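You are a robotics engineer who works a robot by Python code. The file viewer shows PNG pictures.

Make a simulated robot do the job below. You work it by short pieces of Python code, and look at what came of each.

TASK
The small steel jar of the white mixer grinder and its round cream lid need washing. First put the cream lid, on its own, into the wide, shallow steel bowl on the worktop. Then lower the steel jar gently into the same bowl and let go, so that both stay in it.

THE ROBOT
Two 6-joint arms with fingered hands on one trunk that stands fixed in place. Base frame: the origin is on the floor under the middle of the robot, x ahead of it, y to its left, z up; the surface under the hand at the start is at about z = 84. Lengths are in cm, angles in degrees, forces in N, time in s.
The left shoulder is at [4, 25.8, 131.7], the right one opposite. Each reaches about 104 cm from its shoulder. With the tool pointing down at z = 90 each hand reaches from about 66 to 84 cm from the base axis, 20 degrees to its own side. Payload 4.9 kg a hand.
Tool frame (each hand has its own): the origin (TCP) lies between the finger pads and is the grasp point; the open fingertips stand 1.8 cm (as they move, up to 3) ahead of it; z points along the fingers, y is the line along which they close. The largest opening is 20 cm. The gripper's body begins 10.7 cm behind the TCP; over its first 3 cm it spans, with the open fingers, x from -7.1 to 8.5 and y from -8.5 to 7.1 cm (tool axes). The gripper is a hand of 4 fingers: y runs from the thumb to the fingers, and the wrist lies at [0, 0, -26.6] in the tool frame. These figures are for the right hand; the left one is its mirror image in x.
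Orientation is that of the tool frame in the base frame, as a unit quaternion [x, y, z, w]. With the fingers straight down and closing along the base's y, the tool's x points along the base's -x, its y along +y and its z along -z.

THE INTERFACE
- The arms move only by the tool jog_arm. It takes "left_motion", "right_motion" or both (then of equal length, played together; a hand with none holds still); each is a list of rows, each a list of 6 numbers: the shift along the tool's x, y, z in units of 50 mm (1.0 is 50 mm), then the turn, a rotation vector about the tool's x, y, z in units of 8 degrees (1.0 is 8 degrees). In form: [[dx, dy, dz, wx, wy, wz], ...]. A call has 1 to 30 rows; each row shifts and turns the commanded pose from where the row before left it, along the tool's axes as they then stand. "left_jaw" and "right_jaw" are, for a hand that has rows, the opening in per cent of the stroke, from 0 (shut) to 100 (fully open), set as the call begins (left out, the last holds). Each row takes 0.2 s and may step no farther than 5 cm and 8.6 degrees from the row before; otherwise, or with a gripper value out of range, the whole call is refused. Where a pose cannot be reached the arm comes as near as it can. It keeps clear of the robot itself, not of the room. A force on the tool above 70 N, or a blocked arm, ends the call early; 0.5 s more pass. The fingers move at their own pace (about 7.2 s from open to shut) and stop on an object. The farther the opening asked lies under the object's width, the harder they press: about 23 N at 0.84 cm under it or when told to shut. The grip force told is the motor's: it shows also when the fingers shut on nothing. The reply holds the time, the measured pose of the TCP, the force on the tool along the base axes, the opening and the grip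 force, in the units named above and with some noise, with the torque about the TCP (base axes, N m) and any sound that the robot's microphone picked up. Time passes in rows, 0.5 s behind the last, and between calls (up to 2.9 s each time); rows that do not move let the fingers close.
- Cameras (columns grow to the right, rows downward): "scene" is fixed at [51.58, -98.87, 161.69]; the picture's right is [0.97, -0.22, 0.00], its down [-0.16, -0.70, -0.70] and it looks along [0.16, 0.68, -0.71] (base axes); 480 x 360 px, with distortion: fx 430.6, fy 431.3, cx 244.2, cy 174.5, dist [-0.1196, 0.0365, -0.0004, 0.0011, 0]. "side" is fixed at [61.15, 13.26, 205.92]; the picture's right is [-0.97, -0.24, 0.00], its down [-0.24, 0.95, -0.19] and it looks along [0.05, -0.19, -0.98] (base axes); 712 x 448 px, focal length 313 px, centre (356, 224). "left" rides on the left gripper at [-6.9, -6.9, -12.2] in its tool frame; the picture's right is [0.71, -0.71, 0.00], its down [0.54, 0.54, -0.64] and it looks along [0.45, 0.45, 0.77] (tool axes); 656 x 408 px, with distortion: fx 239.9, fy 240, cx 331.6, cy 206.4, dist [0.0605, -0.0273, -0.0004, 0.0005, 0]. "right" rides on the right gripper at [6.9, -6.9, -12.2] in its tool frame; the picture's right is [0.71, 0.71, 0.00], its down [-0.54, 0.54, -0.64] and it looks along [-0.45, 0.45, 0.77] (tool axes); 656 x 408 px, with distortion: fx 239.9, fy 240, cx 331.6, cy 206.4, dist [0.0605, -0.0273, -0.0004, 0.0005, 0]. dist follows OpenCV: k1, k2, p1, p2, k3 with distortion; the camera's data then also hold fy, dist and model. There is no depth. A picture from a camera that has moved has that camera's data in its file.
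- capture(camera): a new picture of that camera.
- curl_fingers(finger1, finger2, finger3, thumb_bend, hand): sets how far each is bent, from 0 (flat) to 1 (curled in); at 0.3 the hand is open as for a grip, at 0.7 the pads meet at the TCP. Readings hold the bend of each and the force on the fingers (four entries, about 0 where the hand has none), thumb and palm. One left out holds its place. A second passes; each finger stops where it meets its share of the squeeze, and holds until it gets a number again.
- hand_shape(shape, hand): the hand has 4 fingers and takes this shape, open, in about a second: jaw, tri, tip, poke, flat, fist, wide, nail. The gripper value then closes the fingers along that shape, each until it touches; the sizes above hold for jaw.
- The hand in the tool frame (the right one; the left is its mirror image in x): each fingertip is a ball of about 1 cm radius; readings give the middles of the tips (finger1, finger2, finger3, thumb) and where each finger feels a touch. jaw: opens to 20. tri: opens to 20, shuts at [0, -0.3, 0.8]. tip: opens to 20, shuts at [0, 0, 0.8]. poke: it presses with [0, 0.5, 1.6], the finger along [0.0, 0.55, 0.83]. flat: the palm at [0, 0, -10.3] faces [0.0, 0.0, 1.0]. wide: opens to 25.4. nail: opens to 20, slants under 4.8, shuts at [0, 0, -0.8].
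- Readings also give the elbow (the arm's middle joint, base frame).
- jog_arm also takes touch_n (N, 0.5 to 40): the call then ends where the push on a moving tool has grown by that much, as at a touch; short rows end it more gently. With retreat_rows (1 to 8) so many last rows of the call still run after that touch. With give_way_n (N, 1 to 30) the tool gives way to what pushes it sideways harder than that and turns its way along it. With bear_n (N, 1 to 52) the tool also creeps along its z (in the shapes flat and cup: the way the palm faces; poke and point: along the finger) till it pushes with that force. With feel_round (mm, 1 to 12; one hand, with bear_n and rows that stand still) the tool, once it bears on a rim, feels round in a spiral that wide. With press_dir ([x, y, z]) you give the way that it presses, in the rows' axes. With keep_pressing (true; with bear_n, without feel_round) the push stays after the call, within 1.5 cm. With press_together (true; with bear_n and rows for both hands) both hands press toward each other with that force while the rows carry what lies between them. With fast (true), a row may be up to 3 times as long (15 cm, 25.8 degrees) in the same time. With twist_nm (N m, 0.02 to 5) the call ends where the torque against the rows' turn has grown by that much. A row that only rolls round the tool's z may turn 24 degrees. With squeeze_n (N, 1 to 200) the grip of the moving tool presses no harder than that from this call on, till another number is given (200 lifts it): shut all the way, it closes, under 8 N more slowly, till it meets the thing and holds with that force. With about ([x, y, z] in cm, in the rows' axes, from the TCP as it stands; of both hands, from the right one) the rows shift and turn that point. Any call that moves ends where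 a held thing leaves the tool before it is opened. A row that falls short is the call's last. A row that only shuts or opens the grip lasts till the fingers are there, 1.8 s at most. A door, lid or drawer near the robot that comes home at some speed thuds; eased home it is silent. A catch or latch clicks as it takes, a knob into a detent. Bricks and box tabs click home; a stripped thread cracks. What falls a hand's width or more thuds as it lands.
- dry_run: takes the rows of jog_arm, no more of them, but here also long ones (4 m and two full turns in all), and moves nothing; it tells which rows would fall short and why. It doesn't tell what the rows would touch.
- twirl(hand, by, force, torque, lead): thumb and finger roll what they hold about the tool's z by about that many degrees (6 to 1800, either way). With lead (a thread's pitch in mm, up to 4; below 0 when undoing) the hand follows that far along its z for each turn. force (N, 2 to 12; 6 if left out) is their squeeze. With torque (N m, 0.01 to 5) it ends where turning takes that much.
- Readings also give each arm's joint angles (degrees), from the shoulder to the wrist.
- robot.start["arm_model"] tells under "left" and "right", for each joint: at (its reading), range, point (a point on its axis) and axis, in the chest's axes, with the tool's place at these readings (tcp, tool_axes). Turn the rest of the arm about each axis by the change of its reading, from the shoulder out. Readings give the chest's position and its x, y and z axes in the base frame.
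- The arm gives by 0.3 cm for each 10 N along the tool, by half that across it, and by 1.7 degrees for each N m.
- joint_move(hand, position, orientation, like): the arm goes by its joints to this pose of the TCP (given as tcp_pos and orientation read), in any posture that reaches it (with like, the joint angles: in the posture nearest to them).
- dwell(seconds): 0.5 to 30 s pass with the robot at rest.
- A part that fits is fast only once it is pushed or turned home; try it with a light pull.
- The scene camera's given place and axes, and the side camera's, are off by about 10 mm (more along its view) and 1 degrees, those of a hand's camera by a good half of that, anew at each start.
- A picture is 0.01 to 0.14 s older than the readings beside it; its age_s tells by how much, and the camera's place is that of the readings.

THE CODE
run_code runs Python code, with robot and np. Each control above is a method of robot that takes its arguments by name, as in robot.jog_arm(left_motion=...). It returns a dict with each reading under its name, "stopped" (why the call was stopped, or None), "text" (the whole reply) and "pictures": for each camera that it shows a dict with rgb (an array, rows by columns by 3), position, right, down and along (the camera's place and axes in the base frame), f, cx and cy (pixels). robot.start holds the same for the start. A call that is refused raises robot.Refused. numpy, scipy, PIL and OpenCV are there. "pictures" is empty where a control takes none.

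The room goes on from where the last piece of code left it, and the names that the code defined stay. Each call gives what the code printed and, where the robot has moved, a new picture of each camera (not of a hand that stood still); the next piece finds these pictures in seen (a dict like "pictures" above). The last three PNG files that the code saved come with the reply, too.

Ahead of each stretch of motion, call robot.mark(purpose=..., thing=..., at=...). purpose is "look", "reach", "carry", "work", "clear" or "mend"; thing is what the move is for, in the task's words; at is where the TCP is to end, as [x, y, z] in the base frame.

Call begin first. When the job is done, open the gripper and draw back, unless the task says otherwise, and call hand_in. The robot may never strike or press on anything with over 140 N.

Request:
begin()

```text
The code runs in /workdir/runs/start0.
time: 0.0
left_tcp_pos: [44.32, 40.5, 116.0]
left_orientation: [0.0, 1.0, 0.0, 0.0]
left_contact_force: [-0.4, 0.3, 0.7]
left_ft_torque: [0.0, -0.01, -0.05]
left_grip_width: 19.97
left_gripper_force: 0.1
left_shape: jaw
left_bend: [0.3, 0.3, 0.3, 0.3]
left_finger forces: [0.0, 0.0, 0.1, 0.1, 0.1, 0.1]
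left_fingertips: [[-10.97, 0.0, 0.77], [-0.04, 10.95, 0.83], [10.92, -0.09, 0.81], [0.01, -11.0, 0.77]]
left_joint angles: [-4.5, 133.6, 0.0, 119.8, -74.2, 77.7, -88.7]
left_elbow: [9.4, 52.92, 157.28]
right_tcp_pos: [48.66, -55.28, 116.01]
right_orientation: [0.258, 0.966, -0.001, 0.0]
right_contact_force: [-0.2, 0.3, 0.3]
right_ft_torque: [0.0, 0.0, -0.05]
right_grip_width: 19.99
right_gripper_force: 0.0
right_shape: jaw
right_bend: [0.3, 0.3, 0.3, 0.3]
right_finger forces: [0.0, 0.0, 0.0, 0.0, 0.0, 0.1]
right_fingertips: [[10.88, -0.05, 0.75], [0.09, 10.83, 0.77], [-10.9, 0.05, 0.82], [0.01, -10.94, 0.78]]
right_joint angles: [-6.9, 118.8, 0.0, 99.9, -90.8, 93.8, 100.5]
right_elbow: [9.59, -58.49, 149.05]
chest position: [-0.01, 0.07, 131.78]
chest axes: [[1.0, 0.0, 0.0], [0.0, 1.0, 0.0], [0.0, 0.0, 1.0]]
at 0 s; pictures: scene, right, left, side
```

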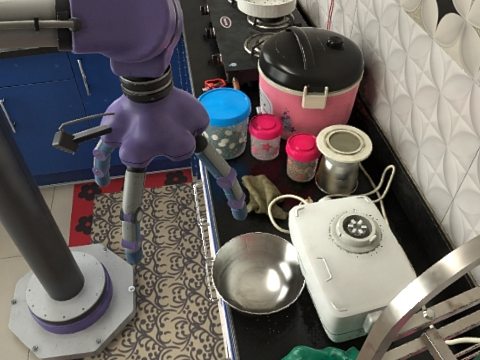

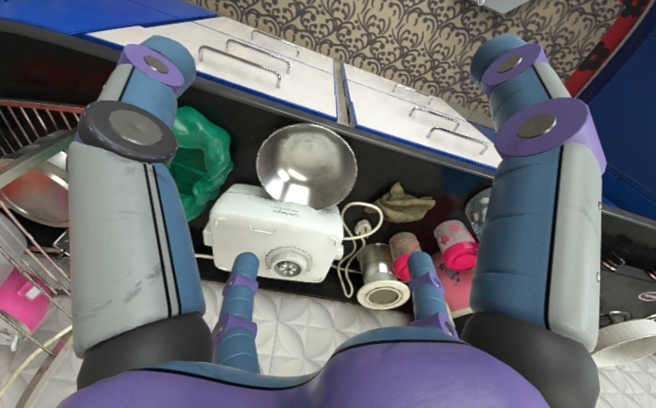

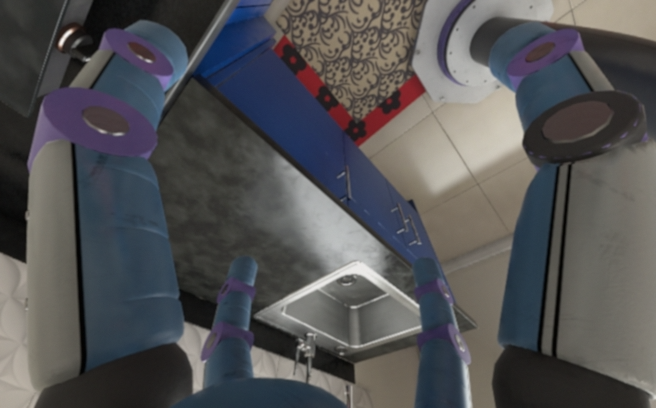

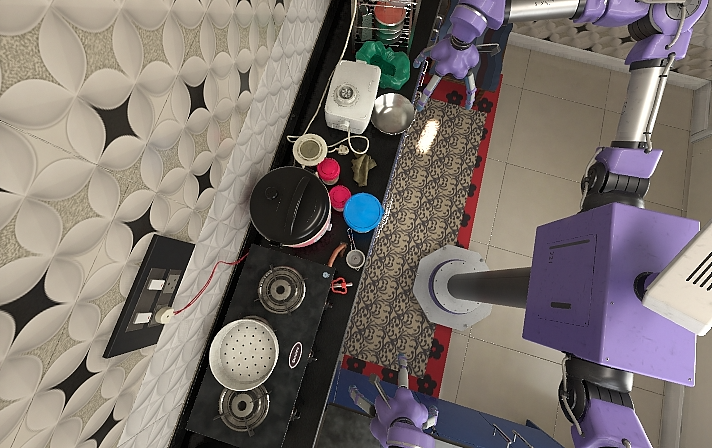

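```python
import cv2
from PIL import Image
P=robot.start['pictures']
for k,v in P.items():
    print(k,{a:b for a,b in v.items() if a!='rgb'})
print(robot.start.keys())
print(robot.start['arm_model'])
def crop(pic,x0,y0,x1,y1,s,name):
    im=Image.fromarray(pic['rgb'][y0:y1,x0:x1]).resize(((x1-x0)*s,(y1-y0)*s),Image.BICUBIC); im.save(name)
crop(P['scene'],270,100,420,230,7,'a.png')
crop(P['right'],320,200,490,330,6,'b.png')
crop(P['side'],270,50,430,210,6,'c.png')
```

```text
scene {'position': array([ 51.58, -98.87, 161.69]), 'right': array([ 0.975 , -0.2221,  0.    ]), 'down': array([-0.1587, -0.6965, -0.6998]), 'along': array([ 0.1554,  0.6823, -0.7144]), 'f': 430.6, 'cx': 244.2, 'cy': 174.5, 'fy': 431.3, 'dist': array([-0.1196,  0.0365, -0.0004,  0.0011,  0.    ]), 'model': 'radial', 'age_s': 0.045}
right {'position': array([ 39.11, -58.03, 128.29]), 'right': array([-2.610e-01,  9.654e-01,  4.000e-04]), 'down': array([0.7393, 0.1996, 0.6432]), 'along': array([ 0.6208,  0.1683, -0.7657]), 'f': 239.9, 'cx': 331.6, 'cy': 206.4, 'fy': 240.0, 'dist': array([ 0.0605, -0.0273, -0.0004,  0.0005,  0.    ]), 'model': 'radial', 'age_s': 0.047}
left {'position': array([ 51.38,  33.67, 128.25]), 'right': array([-7.079e-01, -7.063e-01, -1.000e-04]), 'down': array([-0.5418,  0.5431,  0.6415]), 'along': array([-0.453 ,  0.4541, -0.7672]), 'f': 239.9, 'cx': 331.6, 'cy': 206.4, 'fy': 240.0, 'dist': array([ 0.0605, -0.0273, -0.0004,  0.0005,  0.    ]), 'model': 'radial', 'age_s': 0.023}
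side {'position': array([ 61.15,  13.26, 205.92]), 'right': array([-0.9708, -0.2398,  0.    ]), 'down': array([-0.2352,  0.9523, -0.1946]), 'along': array([ 0.0467, -0.189 , -0.9809]), 'f': 313.0, 'cx': 356.0, 'cy': 224.0, 'age_s': 0.038}
dict_keys(['stopped', 'text', 'time', 'left_tcp_pos', 'left_orientation', 'left_contact_force', 'left_ft_torque', 'left_grip_width', 'left_gripper_force', 'left_shape', 'left_bend', 'left_finger forces', 'left_fingertips', 'left_joint angles', 'left_elbow', 'right_tcp_pos', 'right_orientation', 'right_contact_force', 'right_ft_torque', 'right_grip_width', 'right_gripper_force', 'right_shape', 'right_bend', 'right_finger forces', 'right_fingertips', 'right_joint angles', 'right_elbow', 'chest position', 'chest axes', 'pictures', 'arm_model'])
{'left': {'at': [-4.47, 133.62, 0.0, 119.82, -74.24, 77.71, -88.71], 'range': [[-66.0, 170.0], [-23.0, 147.0], [0.0, 0.0], [2.0, 144.0], [-164.0, 164.0], [-164.0, 164.0], [-172.0, 172.0]], 'point': [[4.0, 18.16, 0.0], [4.0, 25.81, 0.0], [4.6, 33.91, 7.7], [9.28, 52.82, 25.41], [21.72, 50.3, 22.02], [44.4, 40.56, 10.94], [44.4, 40.56, 5.44]], 'axis': [[0.0, -1.0, 0.0], [0.997, 0.0, -0.078], [0.0, 0.0, 0.0], [-0.0565, 0.6899, -0.7217], [-0.8382, 0.36, 0.4097], [0.0196, 0.8657, 0.5002], [-0.0001, 0.0, 1.0]], 'slides': [False, False, False, False, False, False, False], 'tcp': [44.4, 40.56, -15.63], 'tool_axes': [[-1.0, 0.0, -0.0001], [0.0, 1.0, 0.0], [0.0001, 0.0, -1.0]]}, 'right': {'at': [-6.91, 118.76, 0.0, 99.86, -90.78, 93.82, 100.52], 'range': [[-66.0, 170.0], [-23.0, 147.0], [0.0, 0.0], [2.0, 144.0], [-164.0, 164.0], [-164.0, 164.0], [-172.0, 172.0]], 'point': [[4.0, -18.17, 0.0], [4.0, -25.81, 0.0], [4.65, -35.63, 5.35], [9.41, -58.53, 17.43], [22.48, -59.44, 16.35], [48.67, -55.38, 10.94], [48.67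, -55.38, 5.44]], 'axis': [[0.0, -1.0, 0.0], [-0.9927, 0.0, 0.1202], [0.0, 0.0, 0.0], [0.1054, 0.4811, 0.8703], [0.9682, 0.1502, -0.2003], [0.2864, 0.8172, -0.5001], [0.0, 0.0001, -1.0]], 'slides': [False, False, False, False, False, False, False], 'tcp': [48.67, -55.38, -15.64], 'tool_axes': [[-0.8675, 0.4975, 0.0001], [0.4975, 0.8675, 0.0001], [0.0, 0.0001, -1.0]]}}
at 0 s; pictures: a.png, b.png, c.png
```

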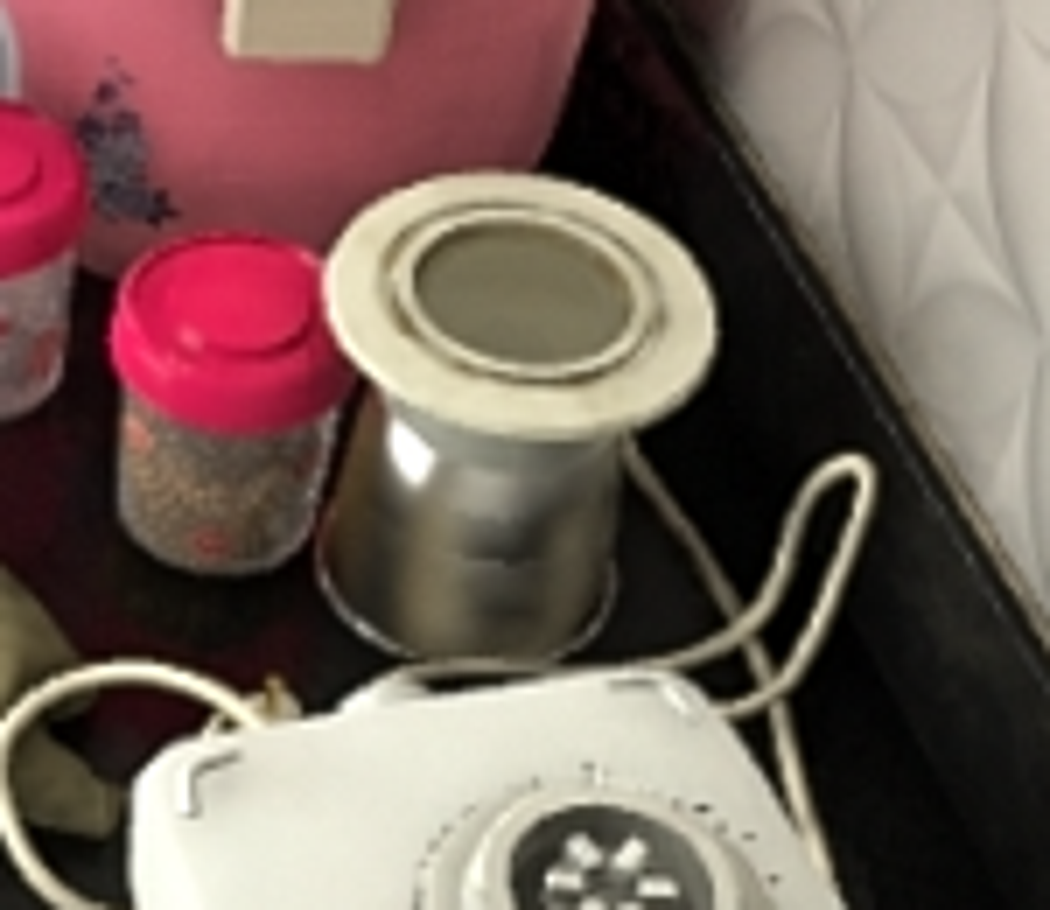

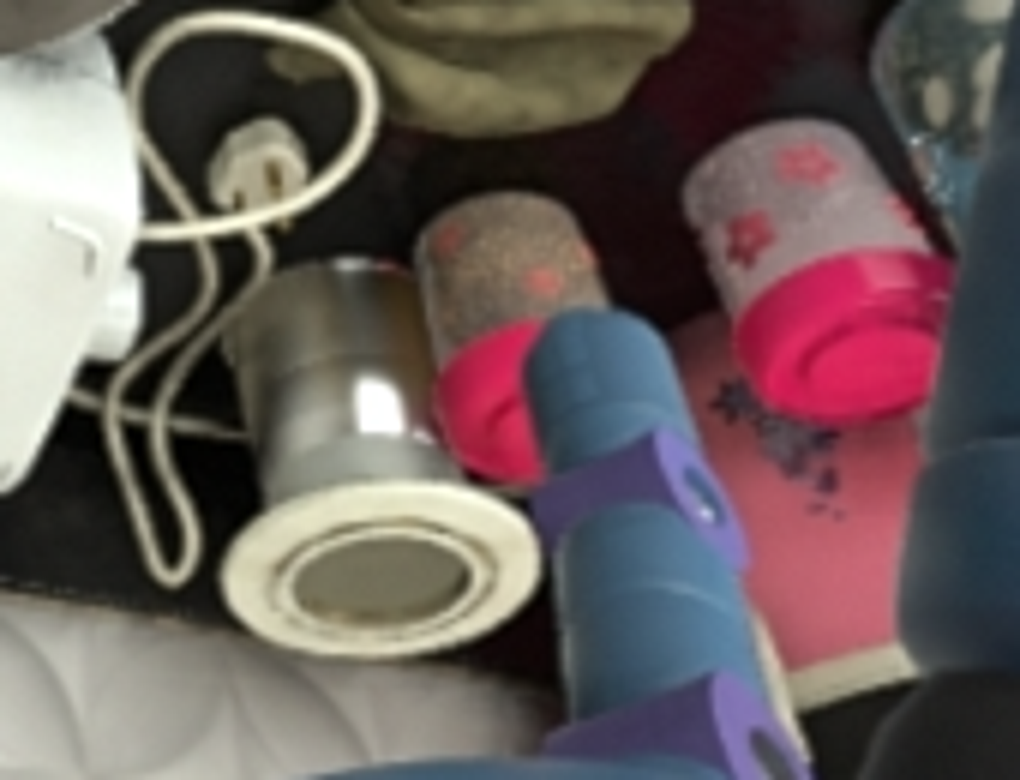

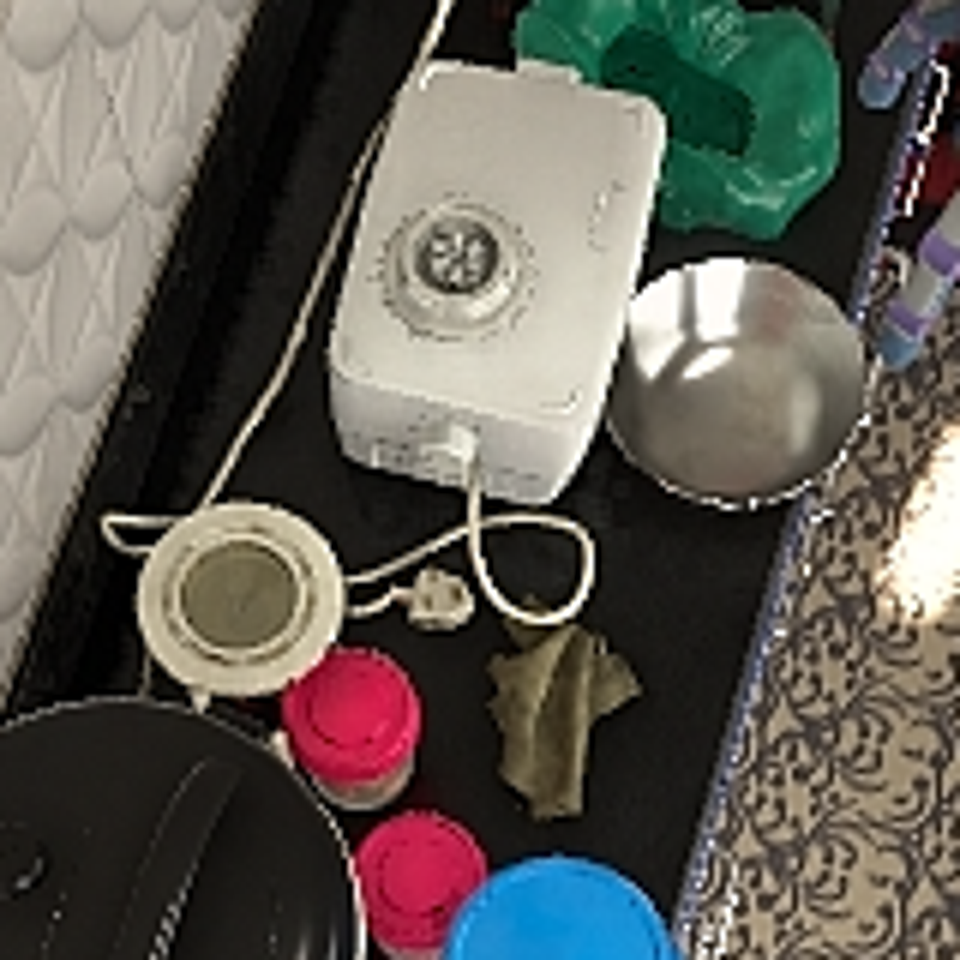

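```python
def avg(cam,n=8):
    ps=[robot.capture(camera=cam)['pictures'][cam] for _ in range(n)]
    p=dict(ps[0]); p['rgb']=np.clip(np.mean([q['rgb'].astype(float) for q in ps],0)+.5,0,255).astype(np.uint8)
    return p
A={c:avg(c) for c in ['scene','side','right']}
def KD(p):
    K=np.array([[p['f'],0,p['cx']],[0,p.get('fy',p['f']),p['cy']],[0,0,1.]])
    return K,np.array(p.get('dist',np.zeros(5)),float)
def Rm(p):
    R=np.array([p['right'],p['down'],p['along']],float)
    u,s,vt=np.linalg.svd(R); return u@vt
def ray(p,uv):
    K,D=KD(p)
    n=cv2.undistortPoints(np.array(uv,float).reshape(-1,1,2),K,D).reshape(-1,2)
    d=np.c_[n,np.ones(len(n))]@Rm(p)
    d/=np.linalg.norm(d,axis=1)[:,None]
    return d if np.ndim(uv)>1 else d[0]
def proj(p,X):
    K,D=KD(p)
    Xc=(np.array(X,float).reshape(-1,3)-p['position'])@Rm(p).T
    uv,_=cv2.projectPoints(Xc,np.zeros(3),np.zeros(3),K,D)
    return uv.reshape(-1,2)
def onz(p,uv,z):
    d=ray(p,uv); o=np.array(p['position'])
    if d.ndim==1: return o+d*(z-o[2])/d[2]
    return o+d*((z-o[2])/d[:,2])[:,None]
def tri(obs):
    M=np.zeros((3,3));b=np.zeros(3)
    for p,uv in obs:
        d=ray(p,uv);Q=np.eye(3)-np.outer(d,d);M+=Q;b+=Q@p['position']
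    X=np.linalg.solve(M,b)
    return X,[np.round(proj(p,X)[0]-uv,1) for p,uv in obs]
def c2(x0,y0,s,u,v): return (x0+(u+.5)/s-.5,y0+(v+.5)/s-.5)
print('lid',tri([(A['scene'],c2(270,100,7,522,296)),(A['right'],c2(320,200,6,381,576)),(A['side'],c2(270,50,6,240,597))]))
print('coupler',tri([(A['scene'],(357,226)),(A['right'],(289,268)),(A['side'],c2(270,50,6,457,257))]))
print('bowl',tri([(A['scene'],(259,271)),(A['right'],(306.5,166)),(A['side'],c2(270,50,6,738,382))]))
crop(A['scene'],270,100,420,230,7,'a.png')
crop(A['right'],190,100,500,330,4,'b.png')
crop(A['side'],270,110,370,200,10,'c.png')
```

```text
lid (array([ 90.21970554, -31.24718269,  96.32212742]), [array([-1.8,  0.2]), array([-1.6,  0.9]), array([-0.4,  0.5])])
coupler (array([ 82.48846017, -55.97396369,  98.22632692]), [array([-2. ,  0.3]), array([-2.2,  1.4]), array([-0.5,  0.9])])
bowl (array([ 63.25956179, -56.66672125,  89.96090982]), [array([-4.2,  2.7]), array([-1.9,  5.2]), array([-0.3,  1.1])])
at 0 s; pictures: a.png, b.png, c.png
```

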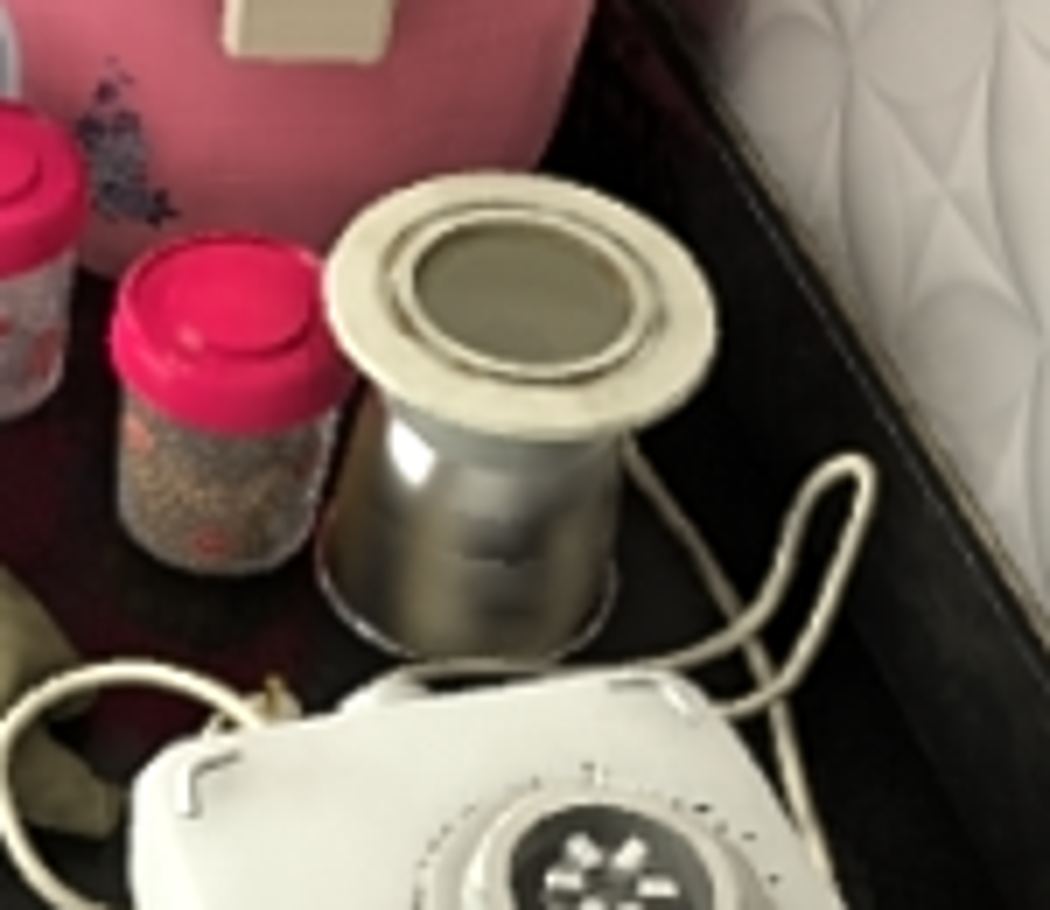

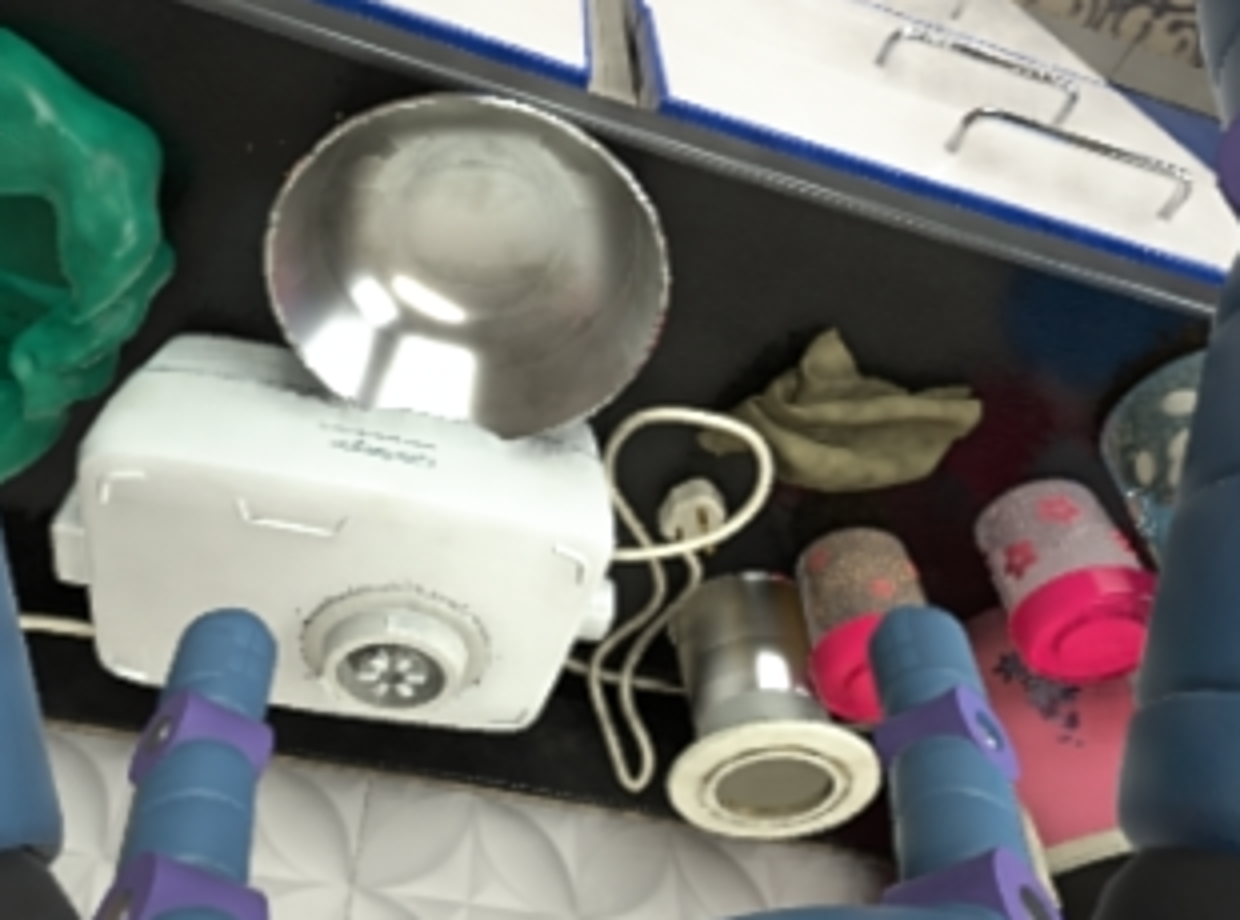

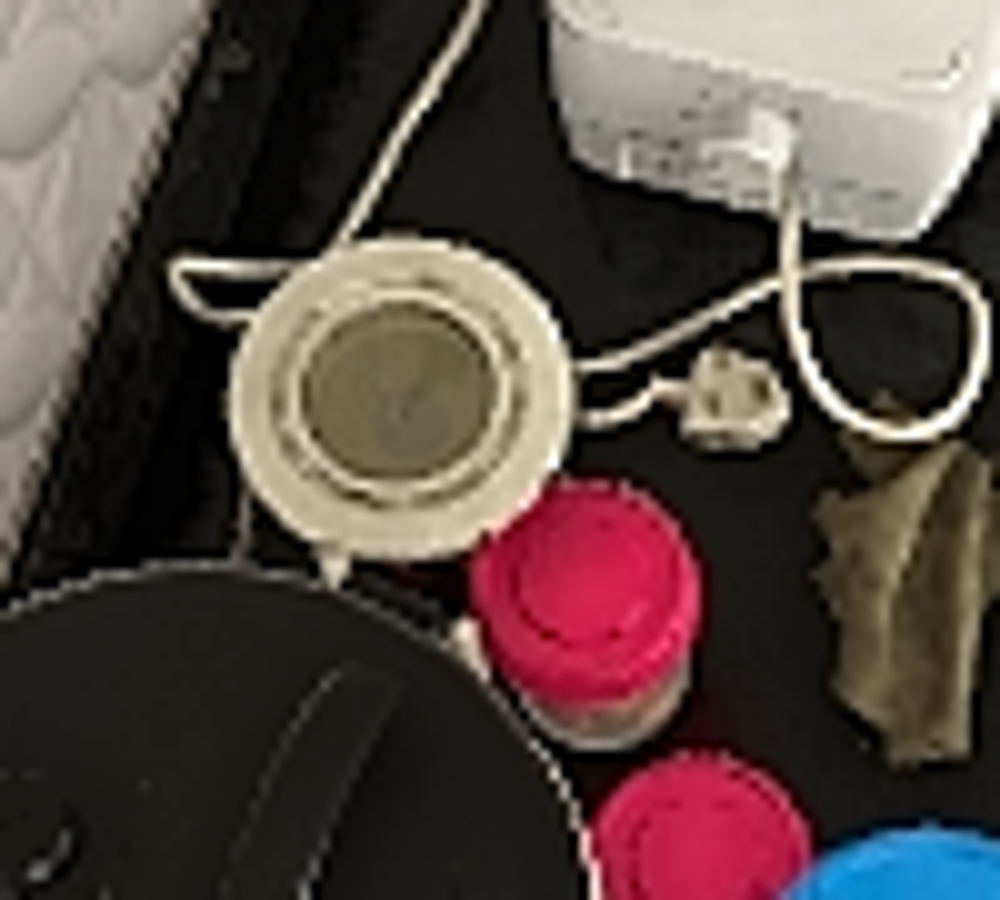

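```python
crop(A['scene'],195,215,325,330,8,'a.png')
crop(A['side'],360,30,510,150,7,'b.png')
crop(A['scene'],40,60,280,290,4,'c.png')
from scipy.spatial.transform import Rotation as Rot
st=robot.start
R0=Rot.from_quat(st['right_orientation']).as_matrix(); p0=np.array(st['right_tcp_pos'])
tips=np.array(st['right_fingertips'])@R0.T+p0
print(tips)
for c in A: print(c,proj(A[c],tips))
```

```text
[[ 39.20352    -49.90007627 115.25448248]
 [ 53.98137245 -45.84881477 115.21902569]
 [ 58.13300635 -60.67292972 115.19553098]
 [ 43.19629858 -64.75967277 115.25113838]]
scene [[ 93.80544181 176.7771494 ]
 [186.13994607 144.95162535]
 [229.26778149 209.44722435]
 [122.99971594 252.12452768]]
side [[470.27707598 106.95268353]
 [422.28225874 108.12451746]
 [418.88832679  65.59394803]
 [465.99338336  64.44057974]]
right [[501.42156397  60.96653142]
 [421.27494543 263.55715621]
 [246.45337659 264.29251261]
 [167.38668559  60.62817071]]
at 0 s; pictures: a.png, b.png, c.png
```

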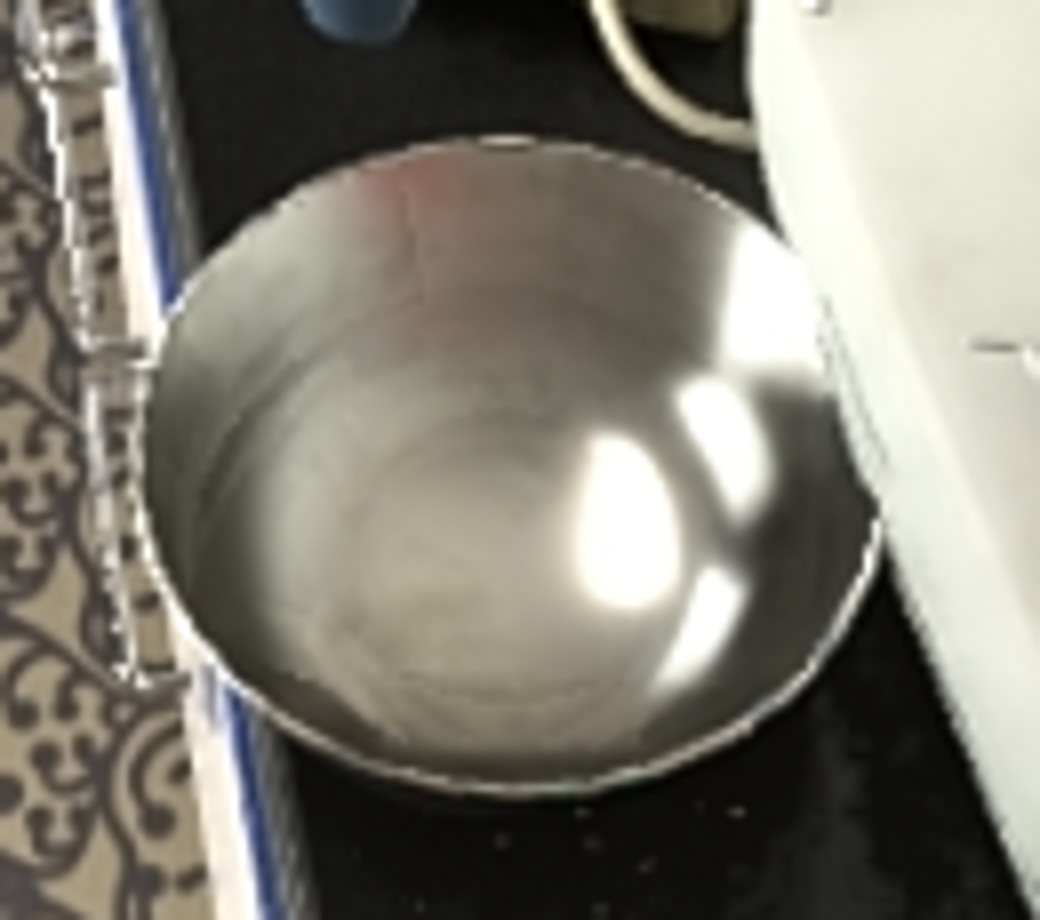

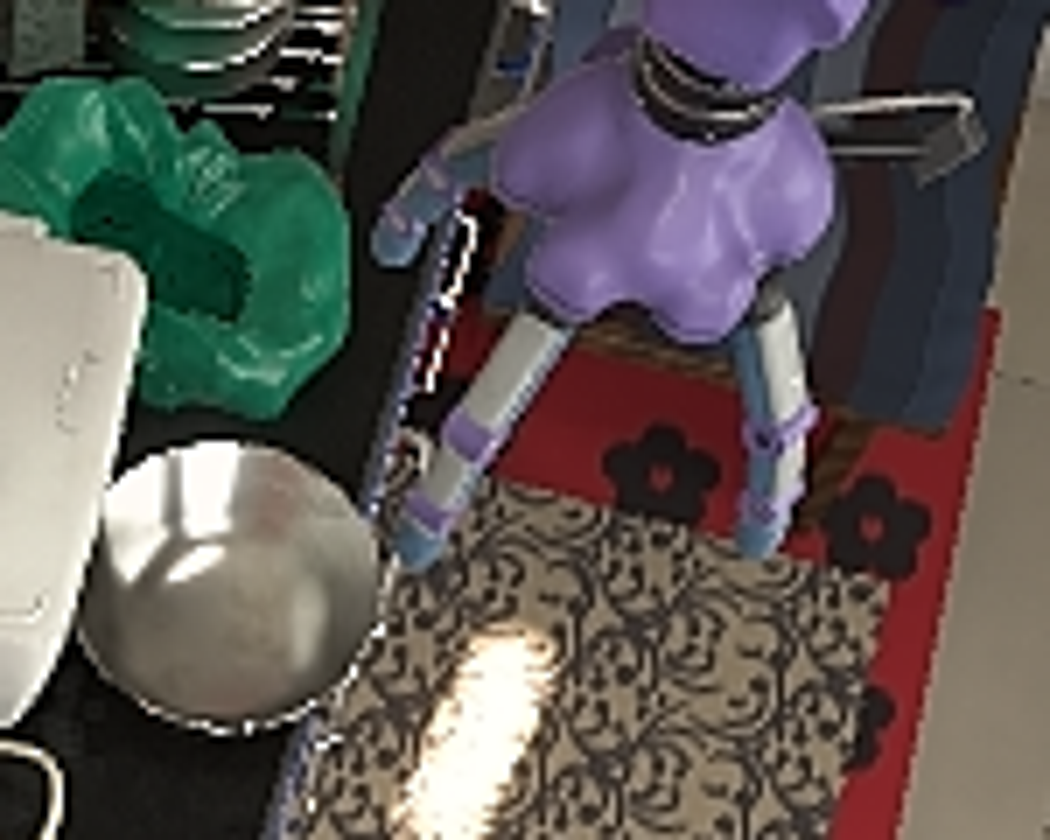

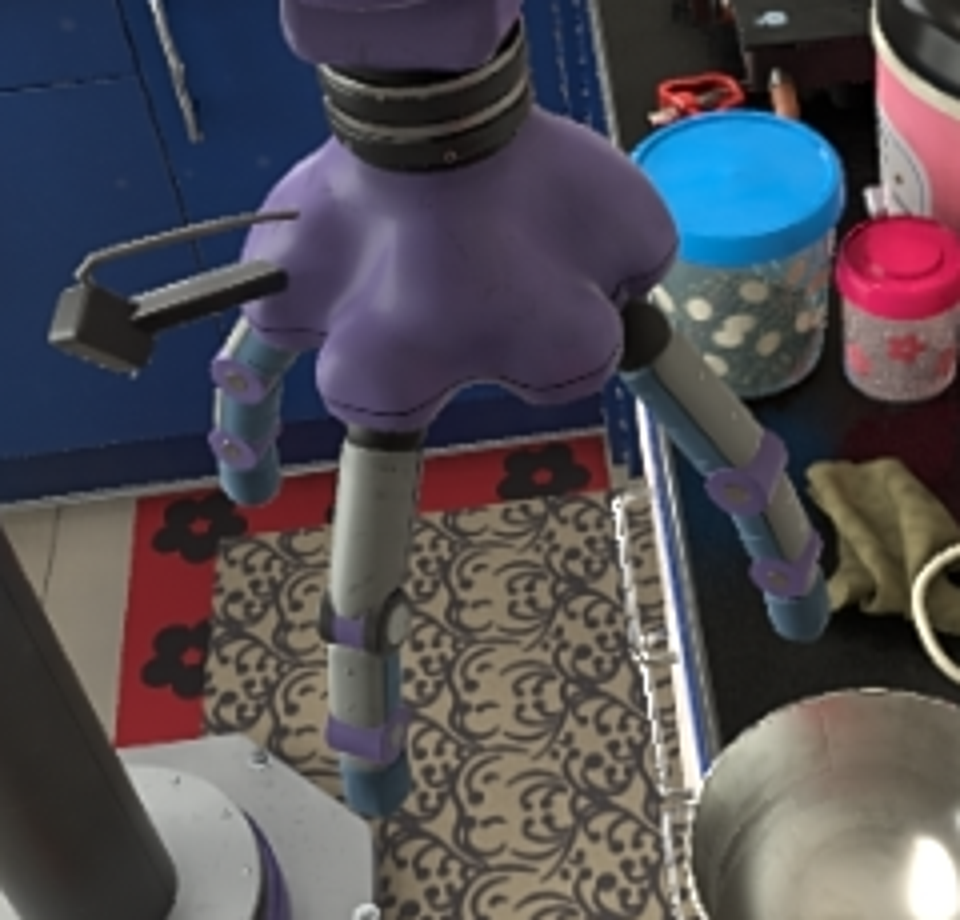

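```python
from scipy.optimize import least_squares
def corr(p,d):
    q=dict(p); R=Rm(p); R2=Rot.from_rotvec(np.radians(d[3:6])).as_matrix()@R
    q['position']=np.array(p['position'])+R.T@d[:3]
    q['right'],q['down'],q['along']=R2
    return q
def C(x0,y0,s,L): return np.array([c2(x0,y0,s,*u) for u in L])
circ={
 'lid':{'init':[90.2,-31.2,96,6],'obs':[
   ('scene',C(270,100,7,[(324,288),(350,222),(420,182),(500,172),(600,186),(680,240),(717,315),(690,385),(620,425),(540,434),(440,412),(360,360)])),
   ('right',C(320,200,6,[(220,580),(250,528),(320,490),(400,480),(480,493),(530,530),(540,565),(500,620),(430,650),(350,657),(270,638)])),
   ('side',C(270,110,10,[(229,400),(260,300),(330,250),(410,238),(490,262),(555,325),(577,400),(550,485),(480,542),(400,560),(300,533),(248,475)]))]},
 'lidin':{'init':[90.2,-31.2,96.5,3.5],'obs':[
   ('scene',C(270,100,7,[(413,282),(445,238),(510,221),(590,240),(633,300),(600,352),(535,366),(450,340)])),
   ('right',C(320,200,6,[(292,585),(330,550),(390,537),(450,547),(472,572),(440,605),(375,623),(315,612)])),
   ('side',C(270,110,10,[(302,392),(330,328),(400,300),(470,326),(498,390),(470,455),(400,481),(330,455)]))]},
 'bowl':{'init':[63.3,-56.7,90,8.5],'obs':[
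   ('scene',C(195,215,8,[(143,460),(170,315),(260,212),(380,155),(510,138),(640,158),(740,207),(878,530),(820,665),(700,755),(520,797),(370,768),(240,690),(165,580)])),
   ('right',C(190,100,4,[(267,260),(295,172),(370,112),(470,95),(560,118),(635,185),(668,280),(645,360),(580,420),(330,390),(285,335)])),
   ('side',C(360,30,7,[(230,441),(310,463),(365,520),(383,590),(360,665),(300,715),(230,732),(150,708),(92,650),(125,478),(170,450)]))]},
 'jarbot':{'init':[90,-31,84,5],'obs':[
   ('scene',C(270,100,7,[(317,560),(330,603),(365,638),(400,655),(560,655),(595,628),(617,580)])),
   ('right',C(320,200,6,[(222,335),(280,272),(345,257),(405,268)]))]},
}
pts={'coupler':([82.5,-56,98],[('scene',(357,226)),('right',c2(190,100,4,392,675)),('side',c2(270,50,6,457,257))]),
}
known=[('scene',tips[0],(102.1,179.6)),('scene',tips[2],(239.6,212.9)),('scene',tips[3],(133.4,255.9)),
 ('side',tips[0],(468.1,106.3)),('side',tips[1],(419.3,108.1)),('side',tips[2],(415.7,64.6)),
 ('right',tips[1],(419.1,262.6)),('right',tips[2],(246.6,263.4))]
V={c:(c,A[c]) for c in A}
cams=['scene','side','right']
def solve():
    x0=np.r_[np.zeros(18),np.concatenate([c['init'] for c in circ.values()]),np.concatenate([p[0] for p in pts.values()])]
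    def res(x):
        Q={k:corr(p,x[6*cams.index(c):6*cams.index(c)+6]) for k,(c,p) in V.items()}
        r=[x[:6]/np.array([.7,.7,1.2,.7,.7,.7]),x[6:12]/np.array([.7,.7,1.2,.7,.7,.7]),x[12:18]/np.array([.4,.4,.6,.4,.4,.4])]
        i=18
        for n,c in circ.items():
            X=x[i:i+4];i+=4
            for cam,uv in c['obs']:
                W=onz(Q[cam],uv,X[2]); d=W[:,:2]-X[:2]; W2=W.copy(); W2[:,:2]=X[:2]+d/np.linalg.norm(d,axis=1)[:,None]*X[3]
                r.append(np.linalg.norm(proj(Q[cam],W2)-uv,axis=1)*np.sign(np.linalg.norm(d,axis=1)-X[3])/.7)
        for n,(_,o) in pts.items():
            X=x[i:i+3];i+=3
            for cam,uv in o: r.append((proj(Q[cam],X)[0]-uv)/.8)
        for cam,X,uv in known: r.append((proj(Q[cam],X)[0]-uv)/(1.5 if V[cam][0]=='right' else .9))
        return np.concatenate(r)
    s=least_squares(res,x0); x=s.x
    sd=np.sqrt(np.diag(np.linalg.pinv(s.jac.T@s.jac)))
    print('cost',s.cost,len(s.fun)); print(np.round(x[:18].reshape(3,6),2))
    i=18;out={}
    for n in circ: print(n,np.round(x[i:i+4],2),np.round(sd[i:i+4],2)); out[n]=x[i:i+4]; i+=4
    for n in pts: print(n,np.round(x[i:i+3],2),np.round(sd[i:i+3],2)); out[n]=x[i:i+3]; i+=3
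    return {c:x[6*k:6*k+6] for k,c in enumerate(cams)},out
CC,G=solve()
B={c:corr(A[c],CC[c]) for c in A}
```

```text
cost 18.259613455374268 146
[[-0.89 -0.54  0.3   0.18  0.45 -0.41]
 [ 0.4  -0.3   0.66  0.16 -0.34  0.02]
 [ 0.    0.11 -0.29 -0.25 -0.13  0.12]]
lid [ 88.71 -31.31  96.75   6.46] [0.33 0.27 0.31 0.06]
lidin [ 88.72 -31.38  97.04   3.54] [0.34 0.27 0.31 0.05]
bowl [ 62.37 -56.21  91.54   8.91] [0.16 0.13 0.26 0.06]
jarbot [ 88.42 -31.56  84.65   5.33] [0.43 0.4  0.51 0.13]
coupler [ 81.03 -55.82  98.89] [0.29 0.2  0.3 ]
at 0 s; pictures: none, as the robot has not moved
```

```python
def onplane(p,uv,o,n):
    d=ray(p,uv); return p['position']+d*((o-p['position'])@n)/(d@n)
for nm,uv,off in [('base',(640,335),-.6),('mid',(735,492),-1.3),('dist',(778,577),-1.15),('tip',(800,613),0)]:
    X=onplane(B['scene'],c2(40,60,4,*uv),p0+R0[:,1]*off,R0[:,1]); print(nm,np.round(R0.T@(X-p0),2))
print('pink1',tri([(B['scene'],c2(270,100,7,238,295)),(B['side'],c2(270,110,10,587,572))]))
crop(A['scene'],240,10,420,200,5,'a.png')
crop(A['side'],220,110,400,260,6,'b.png')
# rectified top view
def top(p,z,name,x0=45,x1=115,y0=-80,y1=0,s=12):
    ys,xs=np.meshgrid(np.arange(y1,y0,-1/s),np.arange(x1,x0,-1/s))
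    uv=proj(p,np.c_[xs.ravel(),ys.ravel(),np.full(xs.size,z)]).astype(np.float32)
    im=cv2.remap(p['rgb'],uv[:,0].reshape(xs.shape),uv[:,1].reshape(xs.shape),cv2.INTER_CUBIC)
    im=(255*(im/255.)**.6).astype(np.uint8)
    for x in range(50,x1,10):
        cv2.line(im,(0,int((x1-x)*s)),(im.shape[1],int((x1-x)*s)),(0,255,255),1); cv2.putText(im,str(x),(0,int((x1-x)*s)),0,.5,(255,255,0))
    for y in range(y0,y1,10):
        cv2.line(im,(int((y1-y)*s),0),(int((y1-y)*s),im.shape[0]),(0,255,255),1); cv2.putText(im,str(y),(int((y1-y)*s),15),0,.5,(255,255,0))
    Image.fromarray(im).save(name)
top(B['side'],84,'c.png')
```

```text
base [ -6.33  -0.6  -11.37]
mid [-9.35 -1.3  -6.1 ]
dist [-10.62  -1.15  -2.22]
tip [-10.97   0.     0.88]
pink1 (array([ 80.60778518, -27.0238676 ,  94.78221248]), [array([ 0.2, -0. ]), array([0.1, 0. ])])
at 0 s; pictures: a.png, b.png, c.png
```

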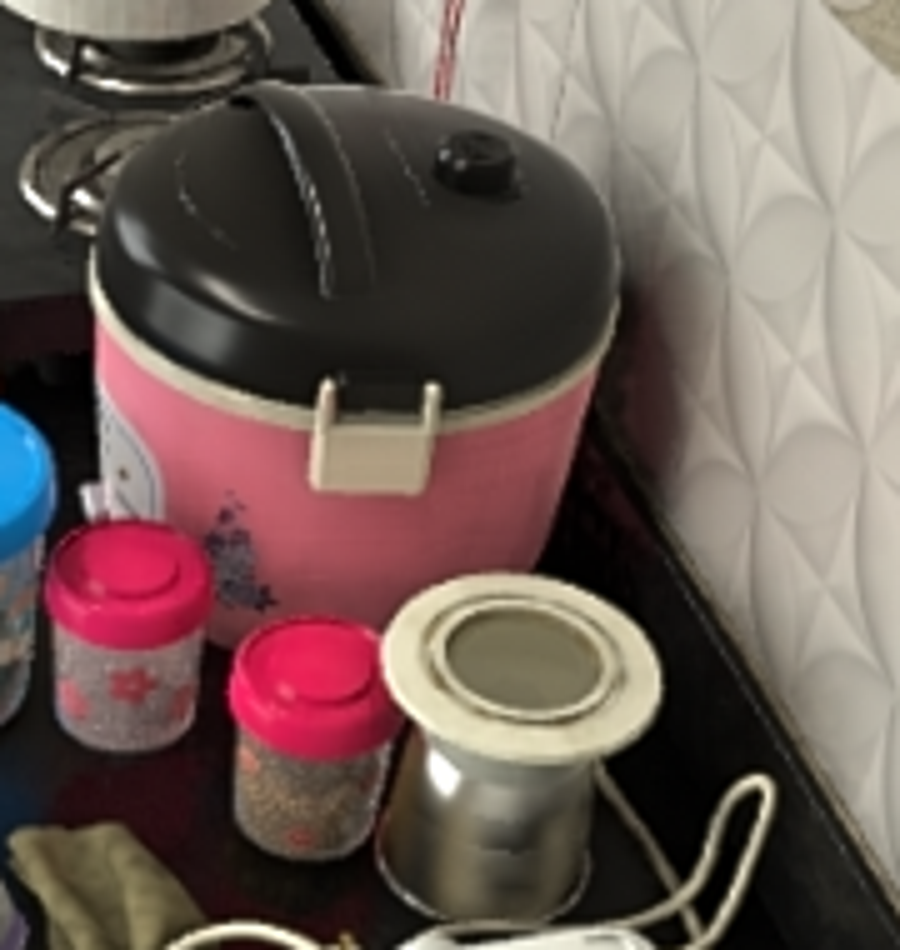

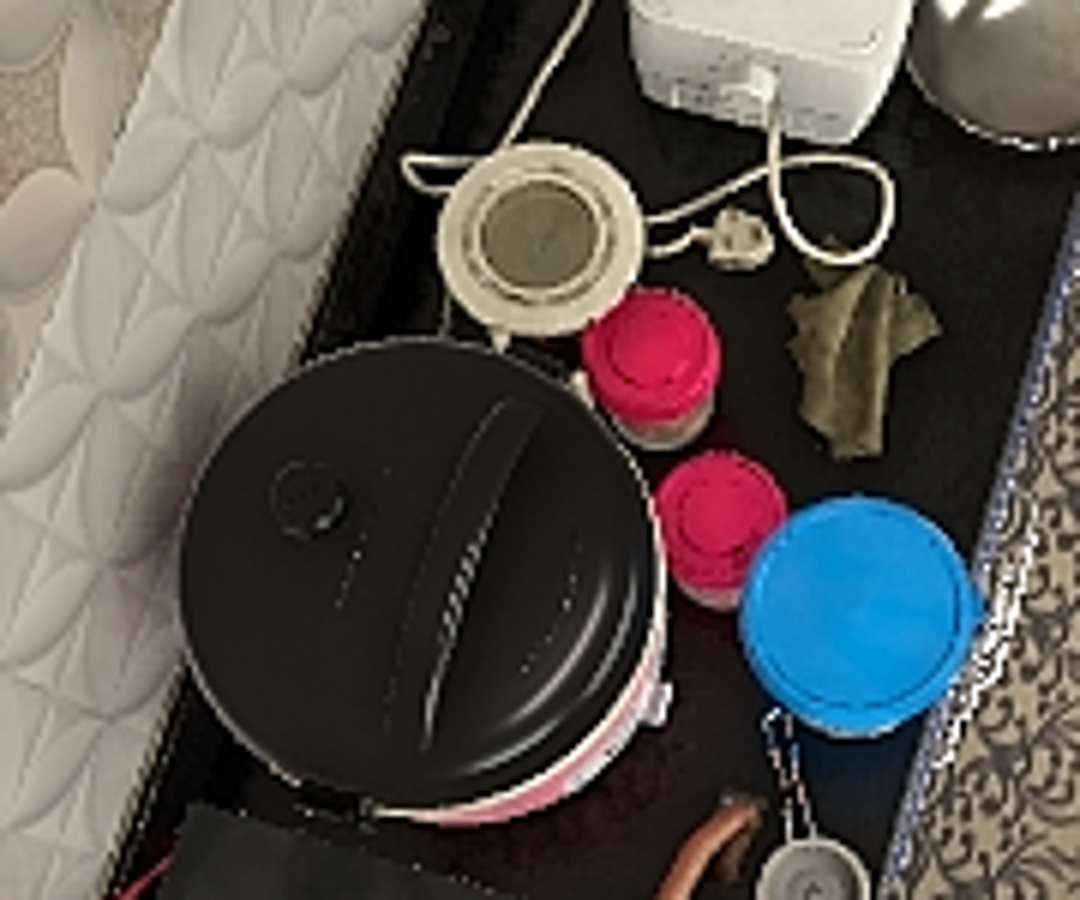

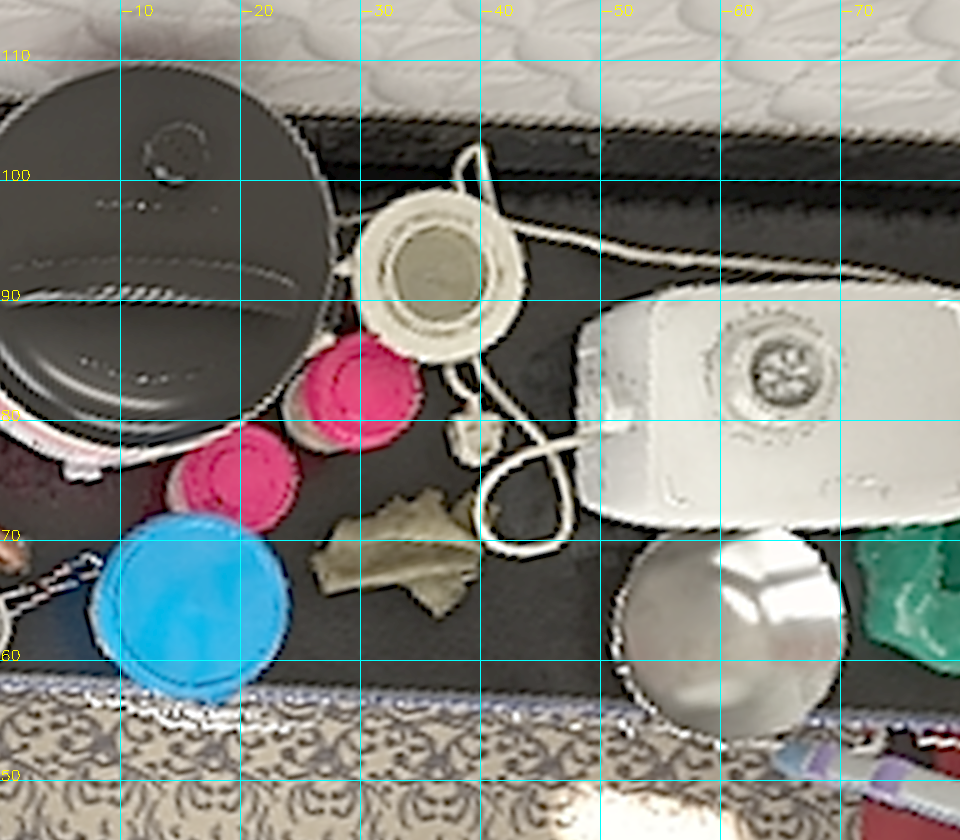

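```python
circ['cooker']={'init':[87,-9,104,13],'obs':[
 ('scene',C(240,10,5,[(90,275),(110,325),(170,378),(250,413),(470,425),(550,395),(605,345),(621,290)])),
 ('side',C(220,110,6,[(180,570),(215,450),(300,368),(420,337),(540,362),(630,460),(664,570),(630,690),(560,768),(460,812),(260,755),(200,670)]))]}
circ['pink']={'init':[80.6,-27,93,4.2],'obs':[
 ('scene',C(270,100,7,[(112,335),(135,395),(190,425),(260,430),(330,400)])),
 ('side',C(270,110,10,[(470,590),(510,675),(590,710),(670,672),(702,595)]))]}
pts['hingeL']=([83,-22,104],[('scene',c2(240,10,5,329,381)),('side',c2(220,110,6,578,380))])
pts['hingeR']=([88,-22,104],[('scene',c2(240,10,5,433,386)),('side',c2(220,110,6,500,340))])
CC,G=solve(); B={c:corr(A[c],CC[c]) for c in A}
print('loop',tri([(B['right'],c2(190,100,4,768,470)),(B['side'],c2(220,110,6,840,259)),(B['scene'],c2(270,100,7,120,670))]))
print('mixcorner',tri([(B['right'],c2(190,100,4,582,558)),(B['side'],c2(220,110,6,875,40)),(B['scene'],c2(270,100,7,190,770))]))
M=st['arm_model']['right']; chest=np.array(st['chest position'])
def fk(q):
    R=np.eye(3);t=np.zeros(3);P_=[]
    for i in range(7):
        a=np.array(M['axis'][i]);pt=np.array(M['point'][i])
        P_.append(R@pt+t+chest)
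        if np.linalg.norm(a)<.5: continue
        Ri=Rot.from_rotvec(a/np.linalg.norm(a)*np.radians(q[i]-M['at'][i])).as_matrix()
        t=R@(pt-Ri@pt)+t; R=R@Ri
    return R@np.array(M['tcp'])+t+chest, R@np.array(M['tool_axes']).T, np.array(P_)
lo=np.array([r[0] for r in M['range']]);hi=np.array([r[1] for r in M['range']]);idx=[0,1,3,4,5,6]
def ik(p,R,q0):
    def f(x):
        q=np.zeros(7);q[idx]=x;a,b,_=fk(q)
        return np.r_[a-p,20*Rot.from_matrix(b@R.T).as_rotvec()]
    s=least_squares(f,np.clip(np.array(q0)[idx],lo[idx]+.01,hi[idx]-.01),bounds=(lo[idx],hi[idx]))
    q=np.zeros(7);q[idx]=s.x;return q,np.linalg.norm(s.fun)
Rdown=np.diag([-1.,1,-1])
def ori(yaw,tilt=0,az=0):
    # yaw of the hand about z (0: closing along base y), then leaned so that the fingers point toward azimuth az
    ax=np.array([np.sin(np.radians(az)),-np.cos(np.radians(az)),0])
    return Rot.from_rotvec(ax*np.radians(tilt)).as_matrix()@Rot.from_euler('z',yaw,degrees=True).as_matrix()@Rdown
print(np.round(ori(-30),2),np.round(R0,2))
q0=st['right_joint angles']
for tl in [10,15,18,20,22,25,30,40]:
    q,e=ik(np.array([88.5,-31.3,97.3]),ori(-5,tl,-5),q0); print(tl,np.round(q),round(e,2))
```

```text
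cost 28.439123490013298 184
[[-0.83 -0.52  0.28  0.17  0.5  -0.48]
 [ 0.32 -0.33  0.8   0.17 -0.43  0.14]
 [-0.    0.13 -0.3  -0.31 -0.15  0.13]]
lid [ 88.69 -31.3   96.7    6.46] [0.32 0.26 0.29 0.05]
lidin [ 88.69 -31.36  96.99   3.54] [0.32 0.26 0.29 0.05]
bowl [ 62.34 -56.21  91.53   8.91] [0.16 0.13 0.26 0.06]
jarbot [ 88.41 -31.53  84.58   5.33] [0.41 0.39 0.48 0.12]
cooker [ 88.09  -7.94 103.15  13.59] [0.35 0.38 0.29 0.11]
pink [ 80.67 -26.77  92.25   4.24] [0.3  0.3  0.39 0.12]
coupler [ 81.03 -55.81  98.83] [0.28 0.2  0.29]
hingeL [ 82.28 -20.08 105.51] [0.33 0.36 0.35]
hingeR [ 87.01 -21.31 105.34] [0.35 0.36 0.35]
loop (array([ 71.95905802, -37.65943799,  88.89560004]), [array([-1.6,  3.5]), array([-2.2, -0.1]), array([-6.9,  2.6])])
mixcorner (array([ 71.64565282, -48.56626877,  97.64603373]), [array([-0.9,  0.8]), array([-0. ,  0.4]), array([-0.6,  0.2])])
[[-0.87  0.5   0.  ]
 [ 0.5   0.87  0.  ]
 [ 0.    0.   -1.  ]] [[-0.87  0.5  -0.  ]
 [ 0.5   0.87 -0.  ]
 [-0.   -0.   -1.  ]]
10 [-54. 147.   0.  88. -97. -23. 172.] 21.1
15 [-54. 147.   0.  87. -96. -24. 172.] 20.21
18 [-55. 147.   0.  87. -96. -25. 172.] 19.72
20 [-55. 147.   0.  86. -96. -26. 172.] 19.41
22 [-55. 147.   0.  86. -95. -26. 172.] 19.12
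25 [-55. 147.   0.  86. -95. -27. 172.] 18.71
30 [-56. 147.   0.  86. -88. -27. 164.] 18.12
40 [-56. 147.   0.  88. -73. -31. 148.] 17.11
at 0 s; pictures: none, as the robot has not moved
```

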